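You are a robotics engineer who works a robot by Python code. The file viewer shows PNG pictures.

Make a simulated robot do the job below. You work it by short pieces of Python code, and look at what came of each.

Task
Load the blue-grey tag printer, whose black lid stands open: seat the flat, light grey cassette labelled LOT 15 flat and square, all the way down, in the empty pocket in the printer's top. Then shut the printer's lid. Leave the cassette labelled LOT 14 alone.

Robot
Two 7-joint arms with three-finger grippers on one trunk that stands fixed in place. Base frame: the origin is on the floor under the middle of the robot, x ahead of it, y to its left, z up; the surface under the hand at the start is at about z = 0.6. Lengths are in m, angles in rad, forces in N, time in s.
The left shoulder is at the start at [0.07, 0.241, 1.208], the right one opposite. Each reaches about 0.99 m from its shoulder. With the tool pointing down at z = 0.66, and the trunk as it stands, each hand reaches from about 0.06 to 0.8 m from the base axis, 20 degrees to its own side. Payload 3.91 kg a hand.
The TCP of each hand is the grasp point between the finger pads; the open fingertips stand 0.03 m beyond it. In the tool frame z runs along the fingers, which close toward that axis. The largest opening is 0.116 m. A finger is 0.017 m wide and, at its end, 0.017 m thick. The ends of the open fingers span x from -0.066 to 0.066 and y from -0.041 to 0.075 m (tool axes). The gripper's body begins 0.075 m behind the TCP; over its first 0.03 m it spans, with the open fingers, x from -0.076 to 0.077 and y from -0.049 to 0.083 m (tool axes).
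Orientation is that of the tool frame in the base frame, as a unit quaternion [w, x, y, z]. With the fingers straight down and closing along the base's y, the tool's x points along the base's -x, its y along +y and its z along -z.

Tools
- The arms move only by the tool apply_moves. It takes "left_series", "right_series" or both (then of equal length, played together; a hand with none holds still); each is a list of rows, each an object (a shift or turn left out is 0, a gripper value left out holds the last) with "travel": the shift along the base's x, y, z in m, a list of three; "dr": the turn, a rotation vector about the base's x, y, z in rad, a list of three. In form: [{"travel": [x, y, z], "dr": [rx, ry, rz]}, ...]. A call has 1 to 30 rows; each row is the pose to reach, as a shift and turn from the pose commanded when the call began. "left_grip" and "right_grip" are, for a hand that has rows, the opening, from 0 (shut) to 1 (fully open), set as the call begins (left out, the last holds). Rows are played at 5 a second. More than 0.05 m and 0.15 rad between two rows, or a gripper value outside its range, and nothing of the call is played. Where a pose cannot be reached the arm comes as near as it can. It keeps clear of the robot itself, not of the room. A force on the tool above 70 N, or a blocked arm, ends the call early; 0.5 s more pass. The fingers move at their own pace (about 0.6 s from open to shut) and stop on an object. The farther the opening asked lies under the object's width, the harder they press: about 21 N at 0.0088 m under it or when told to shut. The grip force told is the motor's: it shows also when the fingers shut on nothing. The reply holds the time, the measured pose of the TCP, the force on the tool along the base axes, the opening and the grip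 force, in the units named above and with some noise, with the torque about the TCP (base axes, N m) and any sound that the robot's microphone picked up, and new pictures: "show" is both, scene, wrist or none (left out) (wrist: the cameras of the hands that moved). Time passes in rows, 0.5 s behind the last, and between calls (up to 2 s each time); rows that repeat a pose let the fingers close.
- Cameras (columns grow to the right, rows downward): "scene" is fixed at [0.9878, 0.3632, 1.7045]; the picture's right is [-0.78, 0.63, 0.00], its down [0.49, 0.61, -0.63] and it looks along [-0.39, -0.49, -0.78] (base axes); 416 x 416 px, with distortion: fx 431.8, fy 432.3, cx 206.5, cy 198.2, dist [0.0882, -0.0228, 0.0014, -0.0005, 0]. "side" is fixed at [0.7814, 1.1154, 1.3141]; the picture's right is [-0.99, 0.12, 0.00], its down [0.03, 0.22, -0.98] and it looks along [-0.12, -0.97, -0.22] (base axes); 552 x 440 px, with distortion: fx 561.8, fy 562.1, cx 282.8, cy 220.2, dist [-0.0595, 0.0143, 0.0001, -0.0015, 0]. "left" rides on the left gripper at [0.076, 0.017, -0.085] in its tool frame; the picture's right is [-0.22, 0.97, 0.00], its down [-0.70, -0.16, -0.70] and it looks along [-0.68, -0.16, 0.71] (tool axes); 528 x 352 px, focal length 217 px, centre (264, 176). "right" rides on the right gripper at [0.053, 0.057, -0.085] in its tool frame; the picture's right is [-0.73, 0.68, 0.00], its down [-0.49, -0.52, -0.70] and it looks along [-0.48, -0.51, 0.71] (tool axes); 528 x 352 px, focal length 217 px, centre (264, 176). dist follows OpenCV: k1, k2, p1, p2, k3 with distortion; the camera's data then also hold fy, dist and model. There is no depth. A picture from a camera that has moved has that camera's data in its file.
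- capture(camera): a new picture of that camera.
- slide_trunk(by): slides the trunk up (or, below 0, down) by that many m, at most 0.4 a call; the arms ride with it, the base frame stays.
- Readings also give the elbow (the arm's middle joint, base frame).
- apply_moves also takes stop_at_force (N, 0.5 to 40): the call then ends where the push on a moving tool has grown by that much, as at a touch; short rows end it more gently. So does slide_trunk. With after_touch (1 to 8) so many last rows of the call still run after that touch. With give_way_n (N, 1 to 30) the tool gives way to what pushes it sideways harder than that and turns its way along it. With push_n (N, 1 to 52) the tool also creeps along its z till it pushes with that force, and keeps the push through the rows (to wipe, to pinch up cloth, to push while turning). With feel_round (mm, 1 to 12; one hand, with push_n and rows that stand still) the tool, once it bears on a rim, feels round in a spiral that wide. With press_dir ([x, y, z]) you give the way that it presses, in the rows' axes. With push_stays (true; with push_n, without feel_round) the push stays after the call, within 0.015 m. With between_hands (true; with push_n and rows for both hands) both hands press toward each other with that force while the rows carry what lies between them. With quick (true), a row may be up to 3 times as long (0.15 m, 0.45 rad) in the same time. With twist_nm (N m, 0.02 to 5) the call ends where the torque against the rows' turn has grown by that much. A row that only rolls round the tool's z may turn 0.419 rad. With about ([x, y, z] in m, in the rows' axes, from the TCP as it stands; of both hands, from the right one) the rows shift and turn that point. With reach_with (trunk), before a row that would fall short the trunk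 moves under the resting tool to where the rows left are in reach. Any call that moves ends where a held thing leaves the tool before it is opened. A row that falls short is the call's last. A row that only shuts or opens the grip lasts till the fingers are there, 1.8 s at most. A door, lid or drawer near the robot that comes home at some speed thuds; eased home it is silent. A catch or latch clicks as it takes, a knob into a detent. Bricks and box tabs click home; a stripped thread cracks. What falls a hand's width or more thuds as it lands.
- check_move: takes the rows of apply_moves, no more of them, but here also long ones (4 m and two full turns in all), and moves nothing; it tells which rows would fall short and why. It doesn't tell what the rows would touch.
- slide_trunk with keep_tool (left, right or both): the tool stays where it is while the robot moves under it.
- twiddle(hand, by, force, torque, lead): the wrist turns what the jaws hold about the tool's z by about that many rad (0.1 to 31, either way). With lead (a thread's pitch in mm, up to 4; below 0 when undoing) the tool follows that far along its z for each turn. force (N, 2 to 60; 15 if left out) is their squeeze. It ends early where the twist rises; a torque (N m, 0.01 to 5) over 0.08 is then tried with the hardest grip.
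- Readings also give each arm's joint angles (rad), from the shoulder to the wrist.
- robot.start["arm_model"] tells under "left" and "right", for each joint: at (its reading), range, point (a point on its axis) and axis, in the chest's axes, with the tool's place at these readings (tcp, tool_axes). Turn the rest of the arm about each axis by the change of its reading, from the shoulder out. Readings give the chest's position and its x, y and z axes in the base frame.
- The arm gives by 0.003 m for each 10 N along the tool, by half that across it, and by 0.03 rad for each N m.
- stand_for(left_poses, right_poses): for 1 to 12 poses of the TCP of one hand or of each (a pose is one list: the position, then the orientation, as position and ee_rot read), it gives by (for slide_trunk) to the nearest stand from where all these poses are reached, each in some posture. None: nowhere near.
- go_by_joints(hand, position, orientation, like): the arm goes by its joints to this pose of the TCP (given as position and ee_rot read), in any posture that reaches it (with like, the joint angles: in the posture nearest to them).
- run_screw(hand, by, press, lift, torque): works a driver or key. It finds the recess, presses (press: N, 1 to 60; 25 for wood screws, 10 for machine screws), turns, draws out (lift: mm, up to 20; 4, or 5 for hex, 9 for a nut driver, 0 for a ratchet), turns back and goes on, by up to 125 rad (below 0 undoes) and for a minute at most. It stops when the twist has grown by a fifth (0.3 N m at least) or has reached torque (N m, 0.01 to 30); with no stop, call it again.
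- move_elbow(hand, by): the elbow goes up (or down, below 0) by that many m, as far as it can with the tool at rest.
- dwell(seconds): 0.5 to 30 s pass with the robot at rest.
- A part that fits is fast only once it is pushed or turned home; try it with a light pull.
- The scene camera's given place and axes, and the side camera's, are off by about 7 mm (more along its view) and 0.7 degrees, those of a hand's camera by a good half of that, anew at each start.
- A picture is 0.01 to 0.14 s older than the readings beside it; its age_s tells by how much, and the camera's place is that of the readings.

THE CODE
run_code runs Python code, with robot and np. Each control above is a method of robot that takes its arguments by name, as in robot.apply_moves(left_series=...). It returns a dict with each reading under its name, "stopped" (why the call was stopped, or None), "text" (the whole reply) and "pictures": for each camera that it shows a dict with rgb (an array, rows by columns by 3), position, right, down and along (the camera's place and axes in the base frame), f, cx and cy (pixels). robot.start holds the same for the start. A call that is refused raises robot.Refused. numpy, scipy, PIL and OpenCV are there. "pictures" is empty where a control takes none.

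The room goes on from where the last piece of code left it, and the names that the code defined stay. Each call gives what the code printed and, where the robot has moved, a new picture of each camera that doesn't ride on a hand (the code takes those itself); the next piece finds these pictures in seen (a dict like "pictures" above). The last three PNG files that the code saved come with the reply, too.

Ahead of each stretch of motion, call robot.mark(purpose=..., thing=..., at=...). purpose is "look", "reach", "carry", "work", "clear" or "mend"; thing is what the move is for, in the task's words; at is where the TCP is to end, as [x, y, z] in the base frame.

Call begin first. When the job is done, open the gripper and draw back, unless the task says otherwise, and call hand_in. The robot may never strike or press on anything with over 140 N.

Request:
begin()

```text
The code runs in /workdir/runs/start0.
time: 0.0
left_position: [0.5892, 0.2385, 1.2091]
left_ee_rot: [0.0, 0.0, 1.0, -0.001]
left_contact_force: [0.0, -1.0, 0.1]
left_moment: [0.0, 0.01, 0.01]
left_gripper_width: 0.1158
left_grasp_force: 0.1
left_joint angles: [2.765, 0.398, 0.379, 1.656, -0.068, -1.525, 0.846]
left_elbow: [0.2238, 0.3725, 1.519]
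right_position: [0.6535, -0.2812, 1.2029]
right_ee_rot: [0.0, 0.0, 1.0, 0.0]
right_contact_force: [-0.6, 0.2, 0.0]
right_moment: [0.02, -0.01, 0.02]
right_gripper_width: 0.1162
right_grasp_force: 0.0
right_joint angles: [2.621, 0.361, 0.325, 1.414, 2.192, 1.58, 2.923]
right_elbow: [0.2703, -0.3627, 1.4997]
trunk travel left (down, up): [-0.745, 0.095]
chest position: [0.0042, 0.0003, 1.2074]
chest axes: [[1.0, 0.0002, -0.004], [-0.0002, 1.0, 0.0001], [0.004, -0.0001, 1.0]]
at 0 s; pictures: scene, side
```

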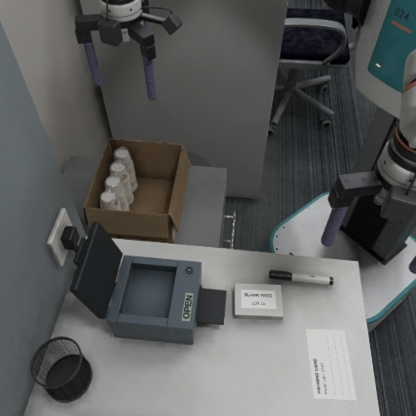

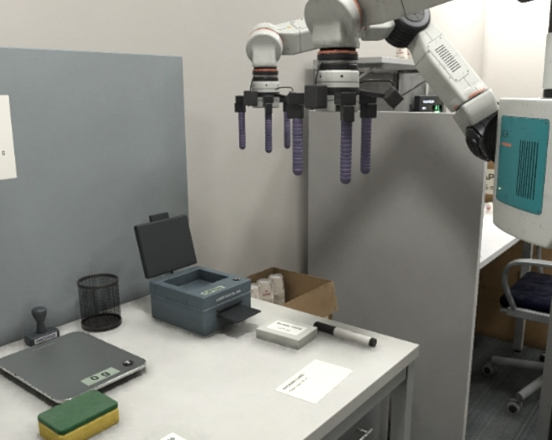

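```python
from PIL import Image
import cv2
print(robot.start.keys())
print(robot.start['arm_model'])
P={}
for c in ['scene','side','left','right']:
    r=robot.capture(camera=c)
    P[c]=r['pictures'][c]
    print(c,{k:v for k,v in P[c].items() if k!='rgb'})
def save(name,rgb,box=None,s=3):
    im=Image.fromarray(np.asarray(rgb).astype(np.uint8))
    if box: im=im.crop(box)
    im=im.resize((int(im.width*s),int(im.height*s)),Image.LANCZOS)
    im.save(name)
save('a.png',P['scene']['rgb'],(50,200,370,416),4)
save('b.png',P['left']['rgb'],None,2)
save('c.png',P['right']['rgb'],None,2)
```

```text
dict_keys(['stopped', 'text', 'time', 'left_position', 'left_ee_rot', 'left_contact_force', 'left_moment', 'left_gripper_width', 'left_grasp_force', 'left_joint angles', 'left_elbow', 'right_position', 'right_ee_rot', 'right_contact_force', 'right_moment', 'right_gripper_width', 'right_grasp_force', 'right_joint angles', 'right_elbow', 'trunk travel left (down, up)', 'chest position', 'chest axes', 'pictures', 'arm_model'])
{'left': {'at': [2.7653, 0.39724, 0.37874, 1.65562, -0.06737, -1.52612, 0.84561], 'range': [[-1.15192, 2.96706], [-0.40143, 2.56563], [-2.56563, 2.56563], [0.03491, 2.51327], [-2.86234, 2.86234], [-2.86234, 2.86234], [-3.00197, 3.00197]], 'point': [[0.0651, 0.1652, 0.0006], [0.0651, 0.2411, 0.0006], [0.1024, 0.284, 0.096], [0.2191, 0.3732, 0.3119], [0.3431, 0.3383, 0.3046], [0.5779, 0.2395, 0.2312], [0.5783, 0.2395, 0.1762]], 'axis': [[0.0, -1.0, 0.0001], [-0.9315, 0.0, 0.3638], [-0.3355, -0.3869, -0.8589], [0.2137, 0.8567, -0.4694], [-0.8858, 0.3725, 0.2768], [-0.6517, -0.5747, 0.4951], [-0.0078, 0.0, 1.0]], 'slides': [False, False, False, False, False, False, False], 'tcp': [0.5797, 0.2396, 0.0062], 'tool_axes': [[-1.0, -0.0005, -0.0078], [-0.0005, 1.0, 0.0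], [0.0078, 0.0, -1.0]]}, 'right': {'at': [2.62201, 0.36093, 0.32498, 1.41337, 2.19283, 1.579, 2.92412], 'range': [[-1.15192, 2.96706], [-0.40143, 2.56563], [-2.56563, 2.56563], [0.03491, 2.51327], [-2.86234, 2.86234], [-2.86234, 2.86234], [-3.00197, 3.00197]], 'point': [[0.0651, -0.165, 0.0006], [0.0651, -0.2409, 0.0007], [0.1164, -0.2801, 0.091], [0.2645, -0.3619, 0.2899], [0.3923, -0.3448, 0.2884], [0.6419, -0.2813, 0.2255], [0.6423, -0.2813, 0.1705]], 'axis': [[0.0, -1.0, 0.0001], [0.87, 0.0, -0.493], [0.4613, -0.3531, 0.814], [-0.1128, 0.8867, 0.4485], [0.9415, 0.2397, -0.237], [0.1904, 0.8455, -0.4988], [0.0074, 0.0, -1.0]], 'slides': [False, False, False, False, False, False, False], 'tcp': [0.6436, -0.2813, 0.0005], 'tool_axes': [[-1.0, 0.0, -0.0074], [0.0, 1.0, 0.0], [0.0074, 0.0, -1.0]]}}
scene {'position': array([0.9878, 0.3632, 1.7045]), 'right': array([-0.7805,  0.6252,  0.    ]), 'down': array([ 0.4878,  0.6089, -0.6255]), 'along': array([-0.3911, -0.4882, -0.7802]), 'f': 431.8, 'cx': 206.5, 'cy': 198.2, 'fy': 432.3, 'dist': array([ 0.0882, -0.0228,  0.0014, -0.0005,  0.    ]), 'model': 'radial', 'age_s': 0.047}
side {'position': array([0.7814, 1.1154, 1.3141]), 'right': array([-0.9924,  0.1233,  0.    ]), 'down': array([ 0.0272,  0.2188, -0.9754]), 'along': array([-0.1202, -0.968 , -0.2205]), 'f': 561.8, 'cx': 282.8, 'cy': 220.2, 'fy': 562.1, 'dist': array([-0.0595,  0.0143,  0.0001, -0.0015,  0.    ]), 'model': 'radial', 'age_s': 0.028}
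left {'position': array([0.5153, 0.2547, 1.2956]), 'right': array([2.226e-01, 9.749e-01, 6.000e-04]), 'down': array([ 0.6968, -0.1596,  0.6993]), 'along': array([ 0.6818, -0.1552, -0.7148]), 'f': 216.7, 'cx': 264.0, 'cy': 176.0, 'age_s': 0.054}
right {'position': array([ 0.6014, -0.2239,  1.2878]), 'right': array([ 0.7319,  0.6814, -0.001 ]), 'down': array([ 0.4885, -0.5236,  0.698 ]), 'along': array([ 0.4752, -0.5113, -0.7162]), 'f': 216.7, 'cx': 264.0, 'cy': 176.0, 'age_s': 0.028}
at 0 s; pictures: a.png, b.png, c.png
```

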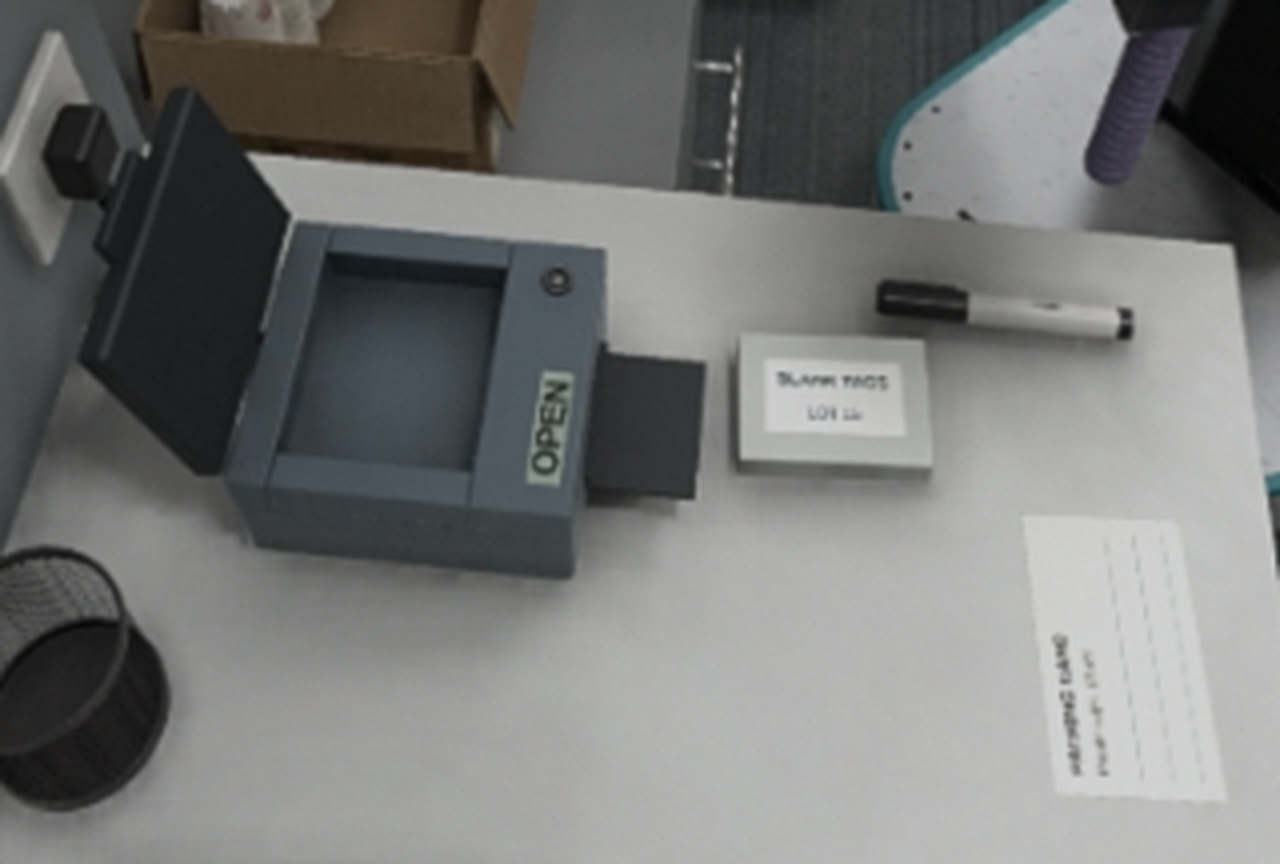

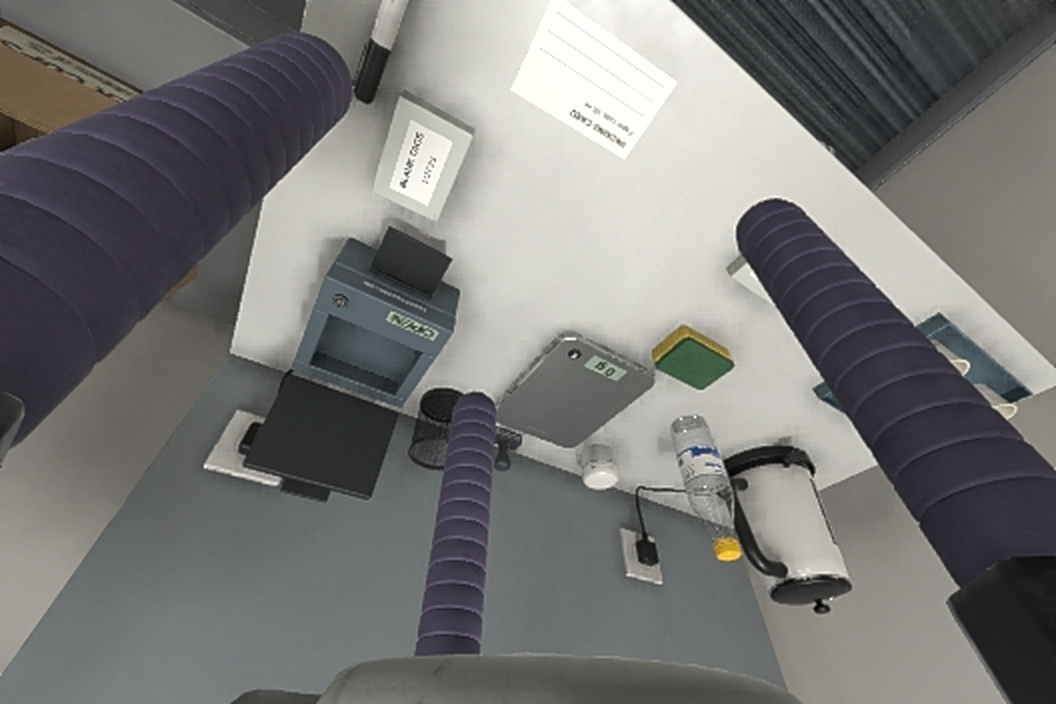

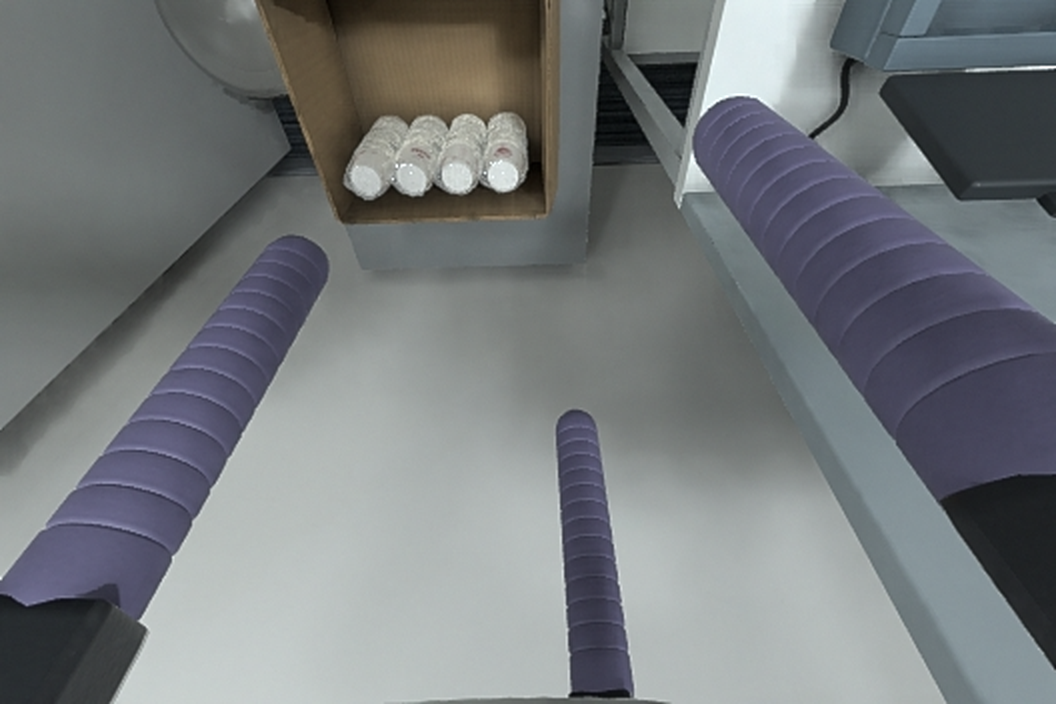

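```python
def avg(c,n=8):
    ims=[];p=None
    for i in range(n):
        p=robot.capture(camera=c)['pictures'][c]
        ims.append(np.asarray(p['rgb']).astype(float))
    p=dict(p);p['rgb']=np.clip(np.mean(ims,0),0,255)
    return p
A={c:avg(c) for c in ['scene','side','left','right']}
im=Image.fromarray(A['left']['rgb'].astype(np.uint8)).crop((175,35,250,120)).resize((900,1020),Image.BICUBIC).rotate(-70)
im.save('a.png')
save('b.png',A['side']['rgb'],(120,200,400,400),4)
save('c.png',A['side']['rgb'],(0,280,280,440),4)
```

```text
at 0 s; pictures: a.png, b.png, c.png
```

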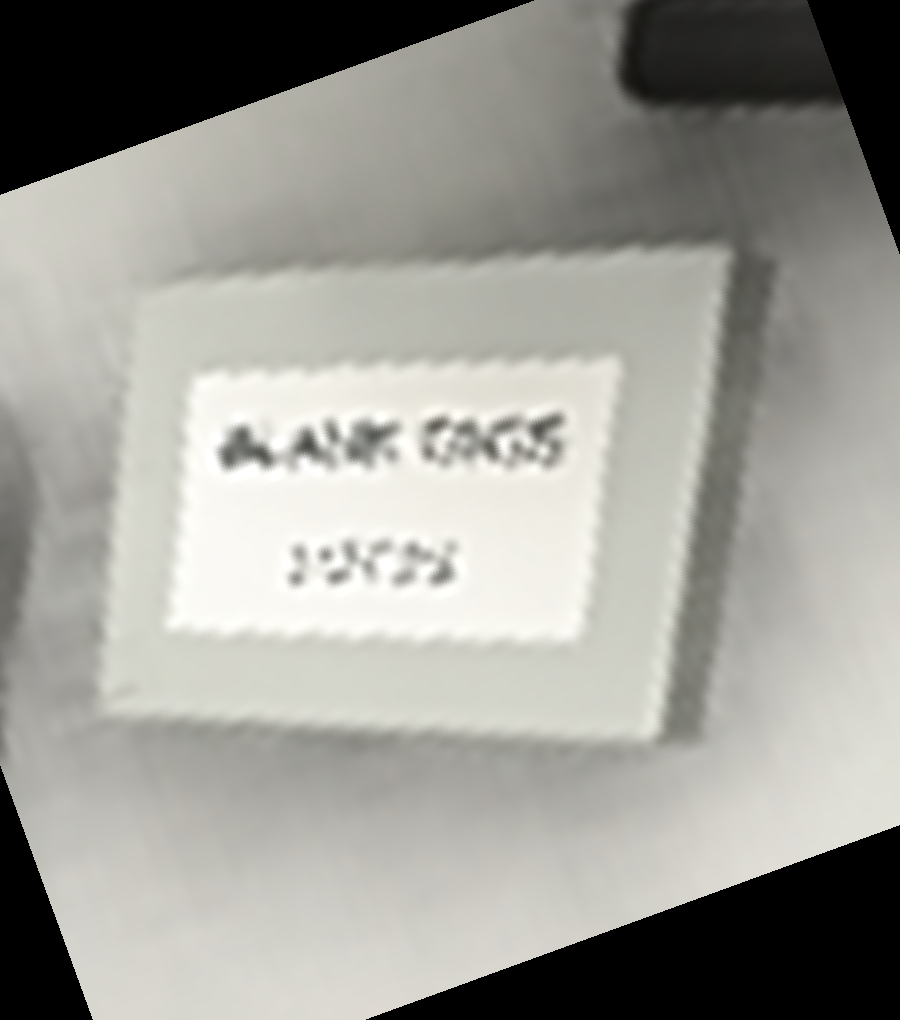

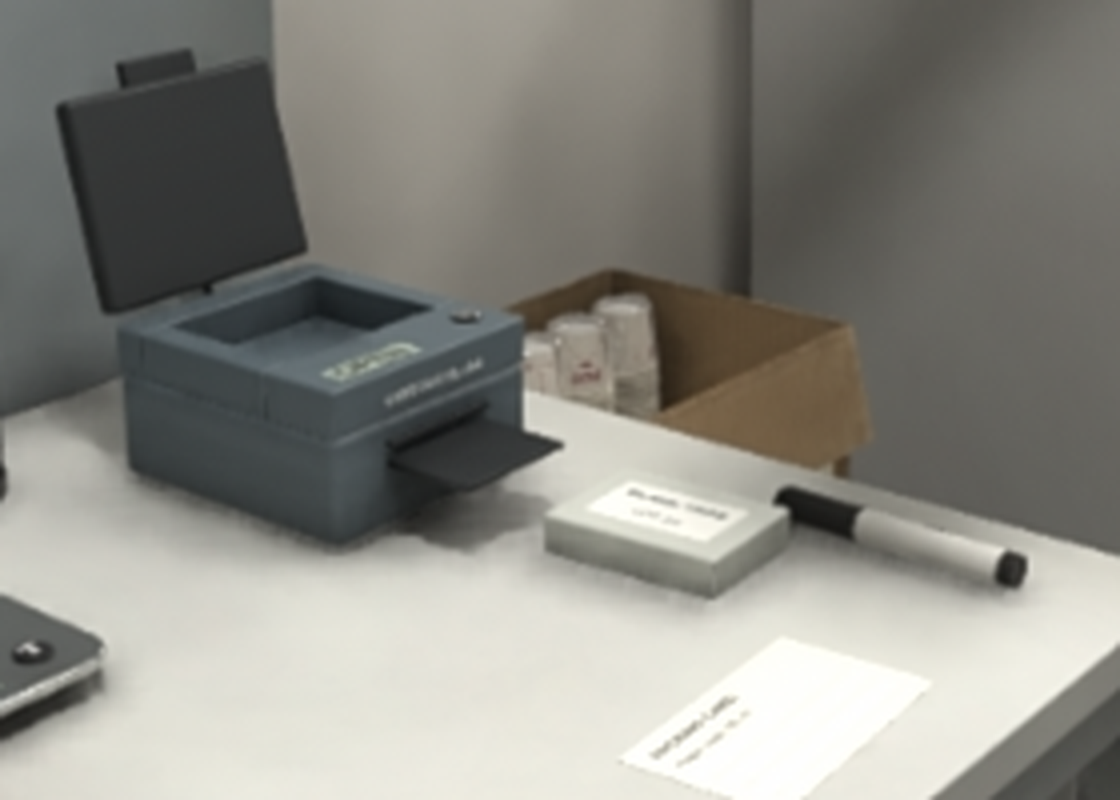

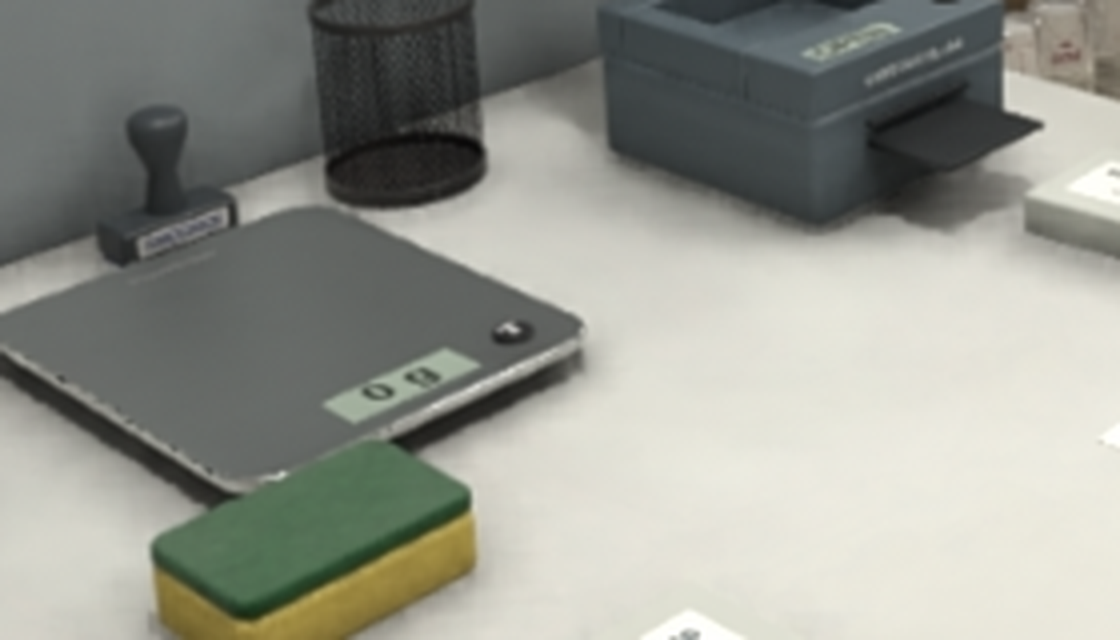

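```python
from PIL import ImageDraw
def grid(name,rgb,box,s=8,step=10,gamma=1.0):
    a=np.asarray(rgb).astype(float)
    a=255*(a/255)**gamma
    im=Image.fromarray(a.astype(np.uint8)).crop(box)
    im=im.resize((im.width*s,im.height*s),Image.BICUBIC)
    d=ImageDraw.Draw(im)
    x0,y0,x1,y1=box
    for x in range((x0//step+1)*step,x1,step):
        X=(x-x0+0.5)*s
        d.line([(X,0),(X,8)],fill=(255,0,0)); d.text((X+2,8),str(x),fill=(255,0,0))
        for y in range((y0//step+1)*step,y1,step):
            Y=(y-y0+0.5)*s
            d.ellipse([X-1,Y-1,X+1,Y+1],fill=(255,0,0))
    for y in range((y0//step+1)*step,y1,step):
        Y=(y-y0+0.5)*s
        d.line([(0,Y),(8,Y)],fill=(255,0,0)); d.text((10,Y-4),str(y),fill=(255,0,0))
    im.save(name)
grid('a.png',A['scene']['rgb'],(60,215,210,355),8,gamma=0.7)
grid('b.png',A['side']['rgb'],(125,205,275,345),8,gamma=0.7)
grid('c.png',A['left']['rgb'],(110,105,250,260),8,gamma=0.7)
```

```text
at 0 s; pictures: a.png, b.png, c.png
```

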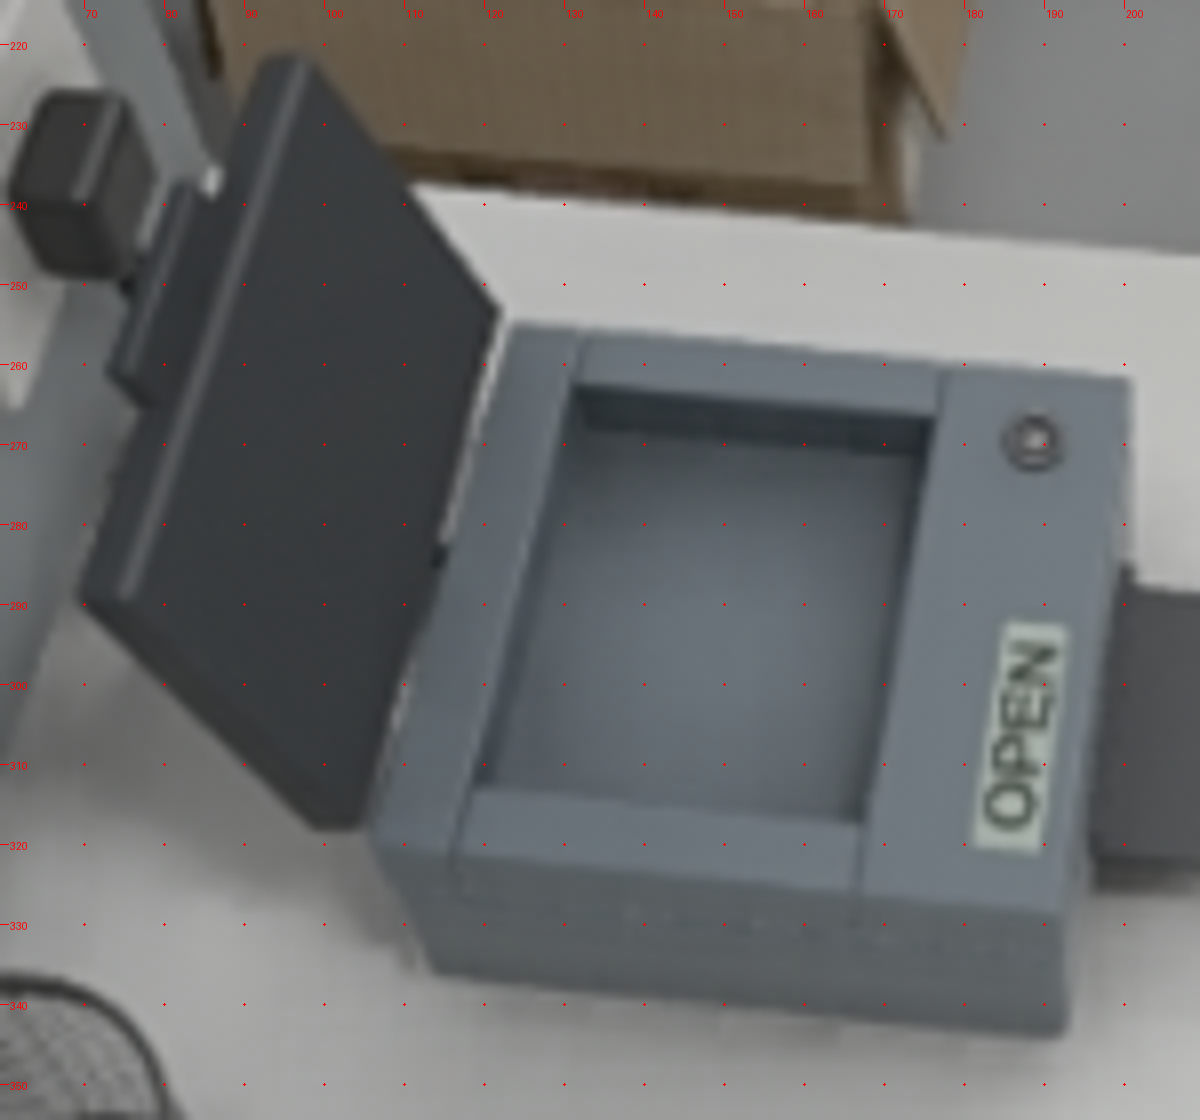

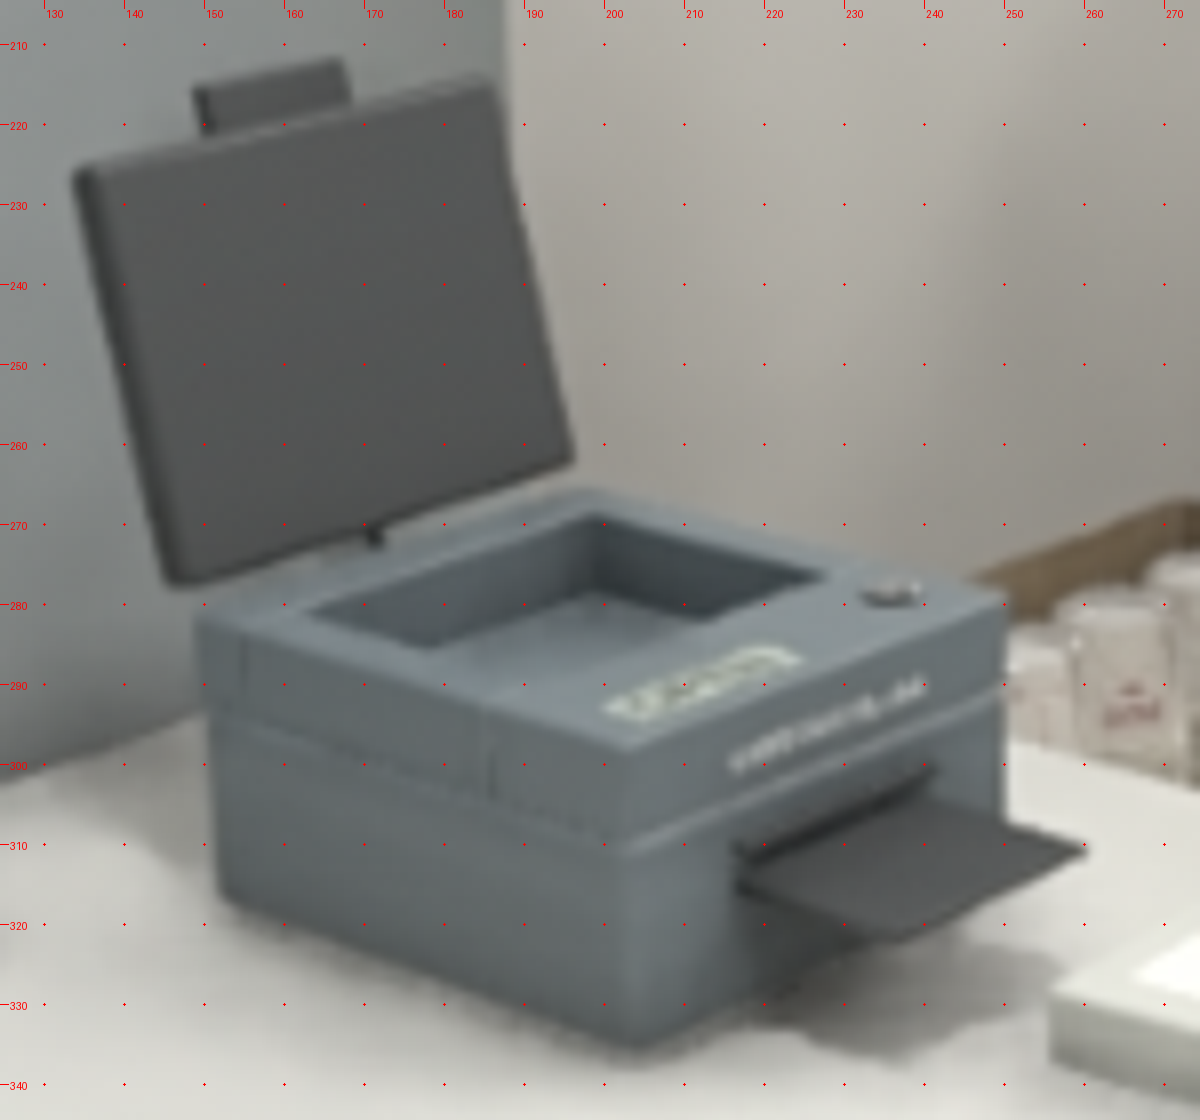

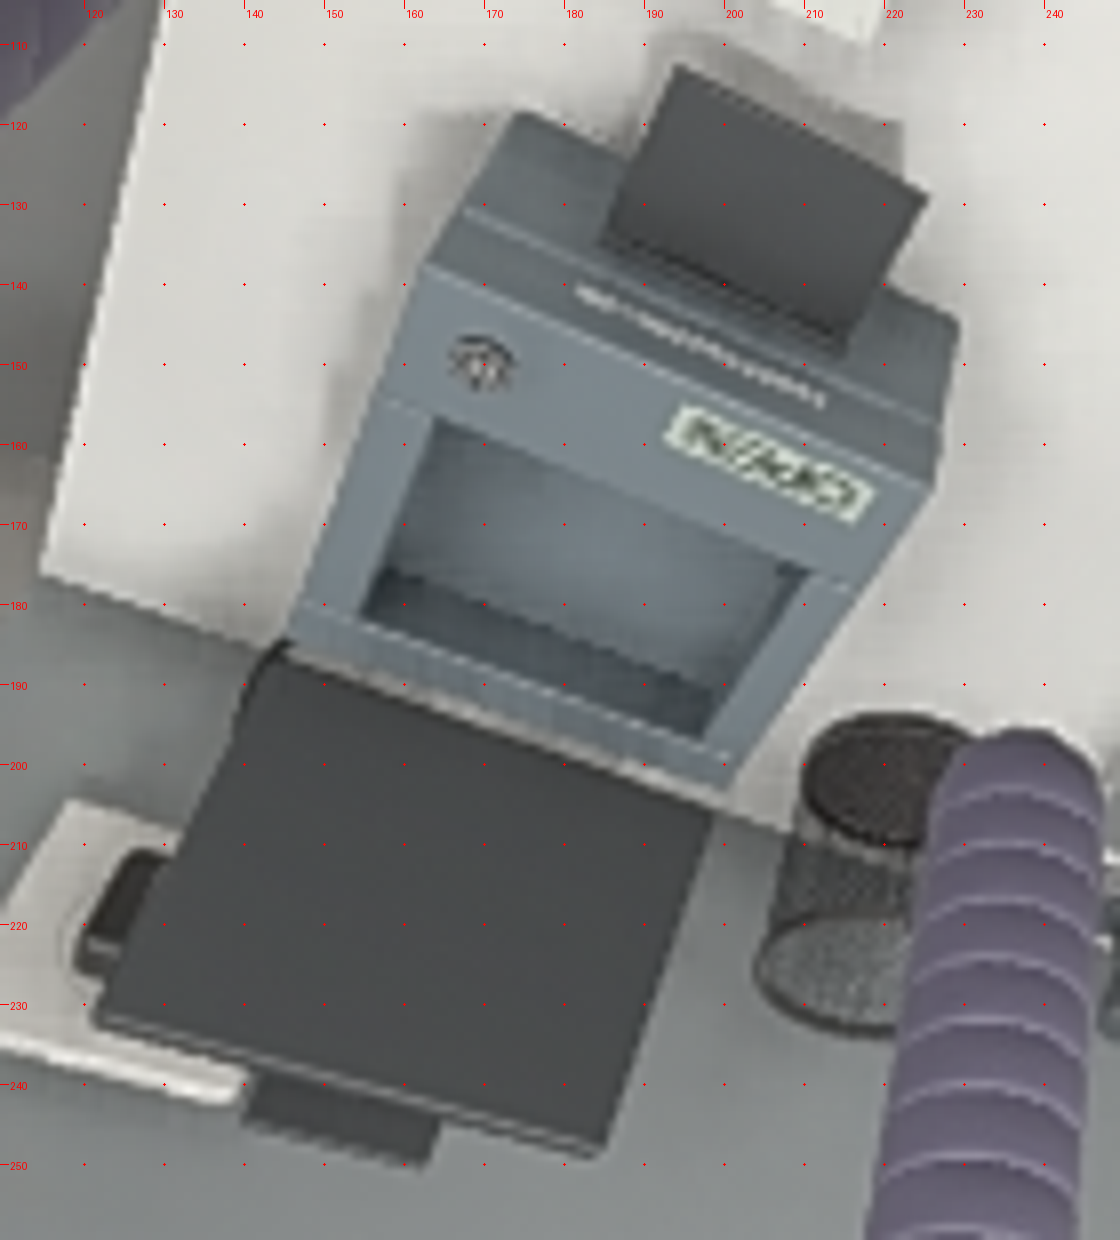

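```python
grid('a.png',A['scene']['rgb'],(220,250,370,410),7)
grid('b.png',A['side']['rgb'],(245,305,425,415),7)
grid('c.png',A['left']['rgb'],(165,0,350,120),7)
```

```text
at 0 s; pictures: a.png, b.png, c.png
```

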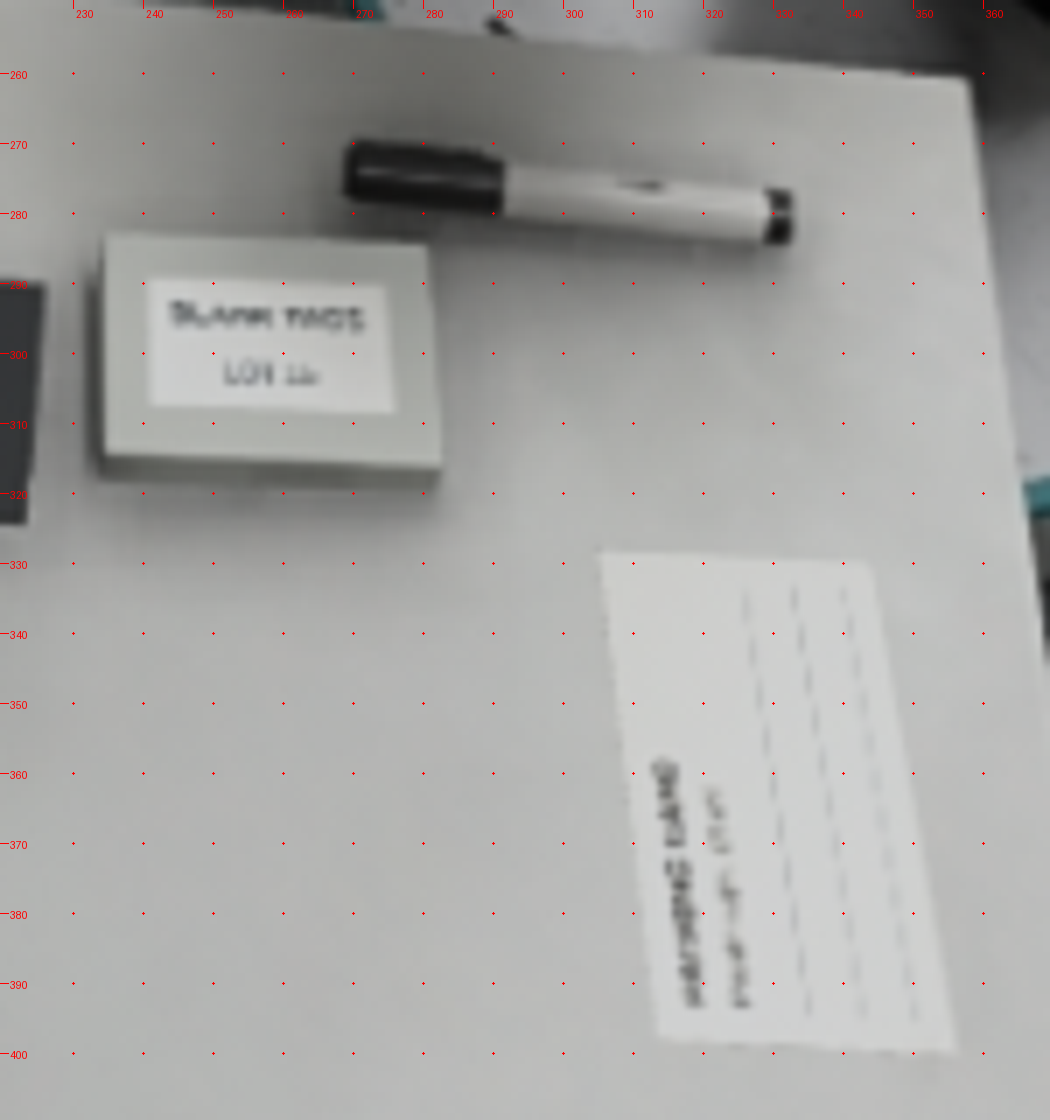

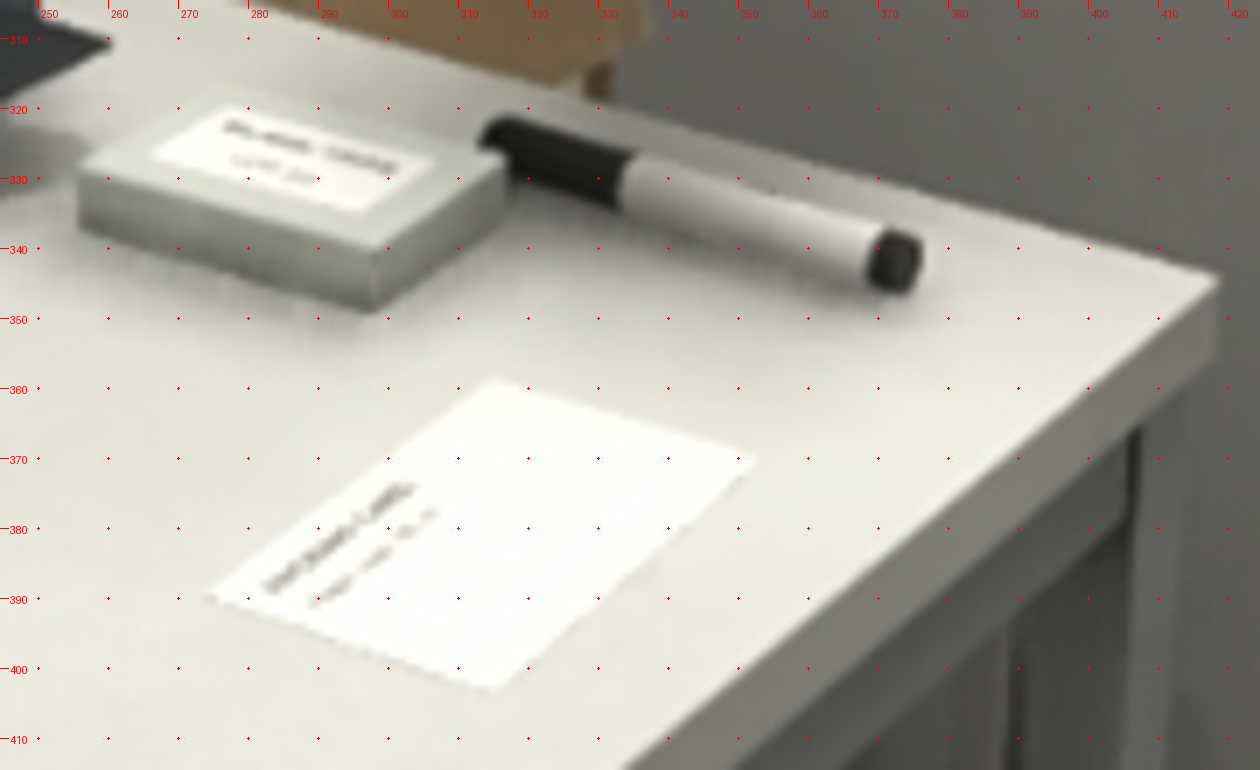

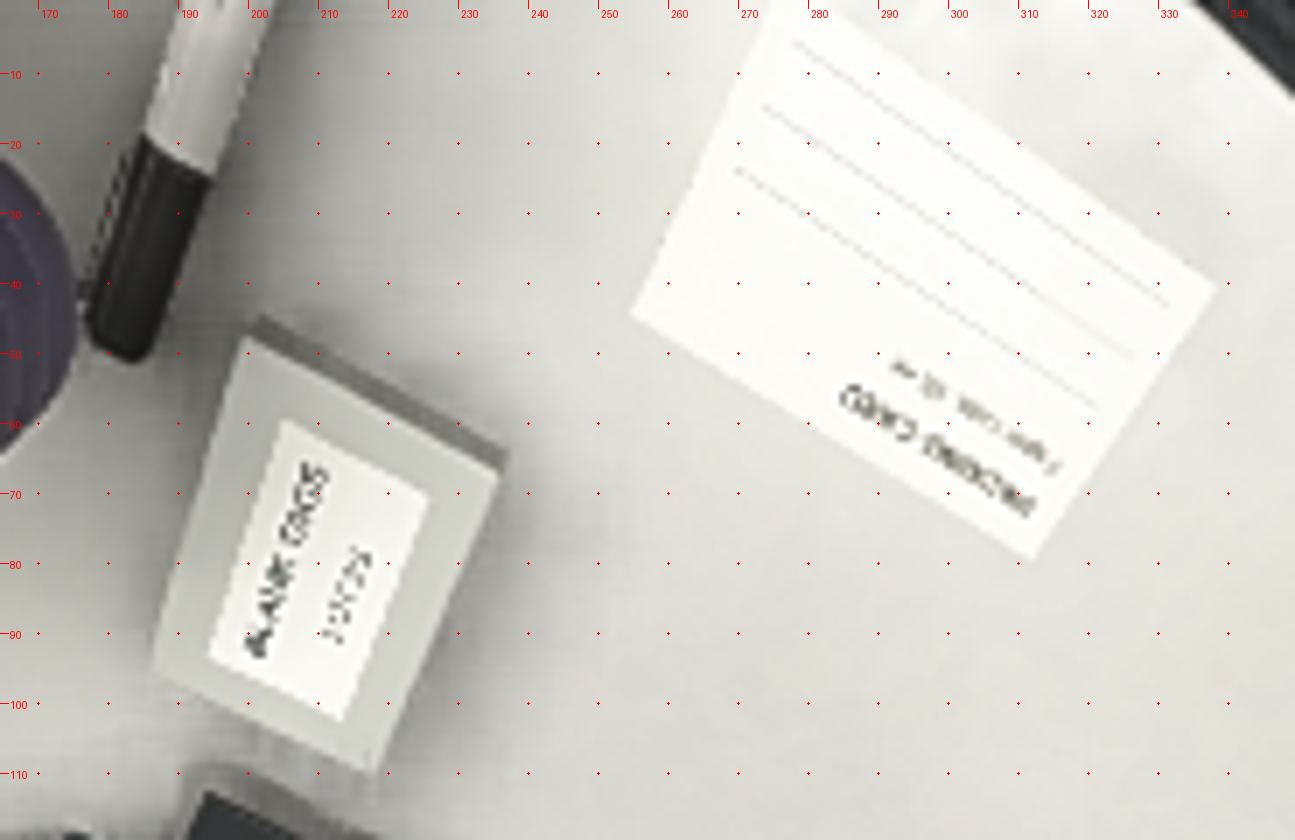

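```python
from scipy.spatial.transform import Rotation as Rot
from scipy.optimize import least_squares
np.set_printoptions(precision=4,suppress=True,linewidth=150)
def camR(p): 
    M=np.array([p['right'],p['down'],p['along']],float)
    u,s,vt=np.linalg.svd(M); return u@vt
def proj(p,X,corr=None):
    R=camR(p); Xc=(np.atleast_2d(X)-np.array(p['position']))@R.T
    if corr is not None:
        Xc=Rot.from_rotvec(corr[3:6]).apply(Xc-corr[:3])
    x=Xc[:,0]/Xc[:,2];y=Xc[:,1]/Xc[:,2]
    if 'dist' in p:
        k1,k2,p1,p2,k3=p['dist'];r2=x*x+y*y;f=1+k1*r2+k2*r2**2+k3*r2**3
        x,y=x*f+2*p1*x*y+p2*(r2+2*x*x),y*f+p1*(r2+2*y*y)+2*p2*x*y
    return np.stack([p['f']*x+p['cx'],p.get('fy',p['f'])*y+p['cy']],1)
def ray(p,uv,corr=None):
    K=np.array([[p['f'],0,p['cx']],[0,p.get('fy',p['f']),p['cy']],[0,0,1]])
    n=cv2.undistortPoints(np.array([[uv]],float),K,np.array(p.get('dist',np.zeros(5)),float))[0,0]
    d=np.array([n[0],n[1],1.]);o=np.zeros(3)
    if corr is not None:
        d=Rot.from_rotvec(corr[3:6]).inv().apply(d);o=corr[:3]
    R=camR(p)
    d=R.T@d
    return np.array(p['position'])+R.T@o,d/np.linalg.norm(d)
def onz(p,uv,z,corr=None):
    o,d=ray(p,uv,corr);return o+d*(z-o[2])/d[2]
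def tri(rs):
    M=np.zeros((3,3));b=np.zeros(3)
    for o,d in rs:
        Q=np.eye(3)-np.outer(d,d);M+=Q;b+=Q@o
    return np.linalg.solve(M,b)
obs=[]
def add(view,x0,y0,s,d):
    for k,(X,Y) in d.items(): obs.append((view,k,np.array([X/s+x0-.5,Y/s+y0-.5])))
V={'scene':A['scene'],'side':A['side'],'L0':A['left']}
add('scene',60,215,8,dict(pBR=(575,383),pFR=(938,418),pFL=(866,824),pBL=(473,783),tBR=(510,322),tFR=(1131,377),tFL=(1062,915),tBL=(370,838),bFL=(1066,1036),bBL=(432,972),lR=(310,60),lL=(125,598),btn=(1033,441),oBR=(1006,622),oFR=(1069,627),oFL=(1040,853),oBL=(974,848),fBR=(583,428),hR=(503,312),hL=(362,830)))
add('side',125,205,8,dict(pBR=(597,513),pFR=(828,577),pBL=(303,612),tBR=(590,486),tFR=(1009,596),tFL=(630,748),tBL=(195,612),bFL=(637,1050),bBL=(220,897),lR=(495,82),lL=(95,175),fBR=(597,590),btn=(890,590),trR=(1088,851),trL=(895,942),hR=(576,462),hL=(190,590)))
add('L0',110,105,8,dict(pFR=(436,418),pFL=(810,570),pBL=(703,740),pBR=(360,615),tFR=(420,265),tFL=(936,487),tBL=(730,793),tBR=(287,638),lR=(95,1015),lL=(605,1148),trR=(677,63),trL=(929,197),btn=(482,365),oFR=(682,402),oFL=(875,487),oBL=(855,523),oBR=(663,438),fBR=(393,563),hL=(714,815)))
add('scene',220,250,7,dict(cA=(106,232),cB=(428,246),cC=(442,467),cD=(104,453),lbA=(149,278),lbB=(386,287),lbC=(396,414),lbD=(150,405),k1=(599,549),k2=(872,563),k3=(959,1054),k4=(659,1037),tc=(970,78),trR=(47,283),trL=(27,524),cCb=(438,490)))
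add('side',245,305,7,dict(cB=(507,158),cC=(375,252),cD=(78,167),lbA=(226,107),lbB=(436,160),lbC=(361,213),lbD=(149,155),k1=(493,379),k2=(759,459),k3=(495,691),k4=(204,597),tc=(1220,279),cCb=(375,314)))
add('L0',165,0,7,dict(cA=(150,668),cB=(244,336),cC=(501,477),cD=(374,775),lbA=(207,654),lbB=(284,419),lbC=(429,496),lbD=(341,722),k1=(629,313),k3=(1217,288),k4=(1032,560),cCb=(510,452)))
def camof(v): return {'s':v,'L':'left','R':'right'}[v[0]] if v[0]!='s' else ('scene' if v.startswith('scene') else 'side')
def ba(obs,verbose=True):
    names=sorted({k for _,k,_ in obs}); names=[k for k in names if sum(1 for o in obs if o[1]==k)>1]
    ob=[o for o in obs if o[1] in names]
    X0=np.array([tri([ray(V[v],uv) for v,kk,uv in ob if kk==k]) for k in names])
    cams=['scene','side','left']
    sig={'scene':[.005,.005,.008]+[.008]*3,'side':[.005,.005,.008]+[.008]*3,'left':[.003,.003,.004]+[.005]*3}
    def res(x):
        C={c:x[6*i:6*i+6] for i,c in enumerate(cams)};X=x[18:].reshape(-1,3)
        r=[(proj(V[v],X[names.index(k)],C[camof(v)])[0]-uv)/0.5 for v,k,uv in ob]
        return np.concatenate(r+[C[c]/sig[c] for c in cams])
    s=least_squares(res,np.concatenate([np.zeros(18),X0.ravel()]),loss='soft_l1',f_scale=2)
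    C={c:s.x[6*i:6*i+6] for i,c in enumerate(cams)};X=dict(zip(names,s.x[18:].reshape(-1,3)))
    if verbose:
        print(C,'rms',np.sqrt(np.mean(s.fun**2))*.5)
        for k,x0 in zip(names,X0): print(k,X[k],x0)
    return C,X
C,X=ba(obs)
def e(a,b): d=X[b]-X[a];print(a,b,round(np.linalg.norm(d),4),round(np.degrees(np.arctan2(d[1],d[0])),2))
for a,b in [('cA','cB'),('cD','cC'),('cA','cD'),('cB','cC'),('pFR','pBR'),('pFL','pBL'),('pFR','pFL'),('pBR','pBL'),('tFR','tBR'),('tFL','tBL'),('tFR','tFL'),('tBR','tBL'),('lR','lL'),('hL','lL')]: e(a,b)
```

```text
{'scene': array([ 0.0002, -0.0013,  0.0079, -0.0001, -0.0029, -0.0036]), 'side': array([ 0.0002, -0.0018, -0.0062,  0.0028, -0.0003, -0.0039]), 'left': array([ 0.0002,  0.0002,  0.0012, -0.0015,  0.001 ,  0.005 ])} rms 0.2221603857431999
bBL [ 0.92   -0.012   0.8558] [ 0.9217 -0.0103  0.8572]
bFL [0.8092 0.0998 0.8565] [0.8107 0.102  0.8588]
btn [0.7417 0.0028 0.9376] [0.7427 0.0027 0.9375]
cA [0.6641 0.0586 0.871 ] [0.6653 0.0576 0.8658]
cB [0.5915 0.1217 0.8715] [0.5924 0.1231 0.8735]
cC [0.637  0.1731 0.8699] [0.6377 0.1745 0.8717]
cCb [0.6364 0.1738 0.8526] [0.6372 0.1753 0.8547]
cD [0.7099 0.1096 0.8702] [0.7106 0.1106 0.8713]
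fBR [ 0.821  -0.0837  0.9121] [ 0.8223 -0.0843  0.9114]
hL [ 0.9224 -0.0131  0.9415] [ 0.9241 -0.0138  0.9411]
hR [ 0.8254 -0.1088  0.9424] [ 0.8275 -0.1087  0.943 ]
k1 [0.6119 0.2139 0.8517] [0.6129 0.2155 0.8542]
k2 [0.5547 0.2646 0.8518] [0.557  0.2669 0.856 ]
k3 [0.6386 0.3604 0.8521] [0.6395 0.3622 0.8551]
k4 [0.6965 0.3105 0.8514] [0.6972 0.3122 0.8539]
lL [ 0.9429 -0.034   1.0476] [ 0.945  -0.0354  1.0465]
lR [ 0.8451 -0.13    1.0482] [ 0.8468 -0.1326  1.0468]
lbA [0.6642 0.0773 0.8719] [0.665  0.0784 0.8731]
lbB [0.6113 0.1239 0.8728] [0.6123 0.1252 0.8747]
lbC [0.6371 0.1538 0.8721] [0.6379 0.1551 0.8739]
lbD [0.6904 0.1074 0.872 ] [0.6912 0.1084 0.8732]
oBL [0.8156 0.0765 0.9358] [0.8186 0.0757 0.9319]
oBR [0.7758 0.0363 0.9348] [0.7784 0.0349 0.9304]
oFL [0.8044 0.0868 0.9353] [0.8073 0.0861 0.9314]
oFR [0.765  0.0472 0.9354] [0.7675 0.0459 0.9311]
pBL [ 0.8952 -0.0089  0.9348] [ 0.8965 -0.0088  0.9344]
pBR [ 0.8202 -0.084   0.9346] [ 0.8215 -0.085   0.9337]
pFL [0.8312 0.056  0.9347] [0.8345 0.0549 0.9305]
pFR [ 0.7563 -0.0191  0.9351] [ 0.7574 -0.0194  0.9348]
tBL [ 0.9215 -0.0117  0.9355] [ 0.9231 -0.0116  0.935 ]
tBR [ 0.8232 -0.1098  0.9349] [ 0.8245 -0.1111  0.934 ]
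tFL [0.8088 0.1019 0.9348] [0.8097 0.1025 0.935 ]
tFR [0.7109 0.0027 0.9352] [0.7118 0.0027 0.9352]
tc [0.4054 0.1813 0.8506] [0.4083 0.1829 0.855 ]
trL [0.7466 0.1166 0.8883] [0.7474 0.1176 0.8892]
trR [0.6955 0.0662 0.8885] [0.6963 0.067  0.8893]
cA cB 0.0962 138.99
cD cC 0.0967 138.92
cA cD 0.0685 48.04
cB cC 0.0686 48.51
pFR pBR 0.091 -45.44
pFL pBL 0.0911 -45.39
pFR pFL 0.1061 45.07
pBR pBL 0.1061 45.03
tFR tBR 0.1589 -45.04
tFL tBL 0.16 -45.22
tFR tFL 0.1393 45.39
tBR tBL 0.1388 44.94
lR lL 0.137 44.45
hL lL 0.1101 -45.66
at 0 s; pictures: none, as the robot has not moved
```

```python
grid('a.png',A['side']['rgb'],(270,40,430,200),7,gamma=0.7)
def q2R(q): return Rot.from_quat([q[1],q[2],q[3],q[0]])
def R2q(R): q=R.as_quat(); return [q[3],q[0],q[1],q[2]]
R0=q2R([0,0,1,0])
def down(xdeg): return Rot.from_euler('z',xdeg-180,degrees=True)*R0
st=robot.start
def fingers(pos,R,w,zt=0.03-0.0085):
    r=w/2+0.0085
    return np.array(pos)+R.apply([[0,r,zt],[r*.8660254,-r/2,zt],[-r*.8660254,-r/2,zt]])
def overlay(name,p,pts,box,s,corr=None,gamma=0.8,lines=()):
    a=255*(np.asarray(p['rgb']).astype(float)/255)**gamma
    im=Image.fromarray(a.astype(np.uint8)).crop(box);im=im.resize((im.width*s,im.height*s),Image.BICUBIC)
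    d=ImageDraw.Draw(im)
    f=lambda Q:(proj(p,Q,corr)-np.array(box[:2])+.5)*s
    if len(pts):
        for u in f(pts): d.ellipse([u[0]-1,u[1]-1,u[0]+1,u[1]+1],fill=(255,0,0))
    for L in lines: d.line([tuple(u) for u in f(L)],fill=(0,255,0))
    im.save(name)
def sil(c,o,r=0.0085,n=24):
    d=c-o;L=np.linalg.norm(d);d/=L;a=np.cross(d,[0.1,0.2,1]);a/=np.linalg.norm(a);b=np.cross(d,a)
    t=np.linspace(0,2*np.pi,n,endpoint=False);rr=r*np.sqrt(1-(r/L)**2)
    return c-d*r*r/L+rr*(np.outer(np.cos(t),a)+np.outer(np.sin(t),b))
F=fingers(st['left_position'],q2R(st['left_ee_rot']),0.116)
overlay('b.png',A['left'],np.vstack([sil(f,A['left']['position']) for f in F]),(100,0,460,260),3)
overlay('c.png',A['side'],np.vstack([sil(f,A['side']['position']) for f in F]),(280,140,390,200),10)
g=np.array([0.645,0.1207,0.89])
print(robot.check_move(left_series=[{'travel':list(g+[0,0,.1]-st['left_position']),'dr':[0,0,np.radians(48.7)]},{'travel':list(g-st['left_position']),'dr':[0,0,np.radians(48.7)]},{'travel':list(g+[0,0,.12]-st['left_position']),'dr':[0,0,np.radians(30)]},{'travel':list(np.array([.831,-.009,1.01])-st['left_position']),'dr':[0,0,np.radians(-45)]},{'travel':list(np.array([.831,-.009,.965])-st['left_position']),'dr':[0,0,np.radians(-45)]}])['text'])
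```

```text
left hand would fall short: row 4, 5 (row 4: the arm is stretched; short by 0.039 m and 0.209 rad; no clear posture reaches the last pose from here; it does with the tool turned by [0.0, -0.524, 0.0] rad about the base axes; with reach_with the robot looks for a place from which the rows are in reach)
at 0 s; pictures: scene, side, a.png, b.png, c.png
```

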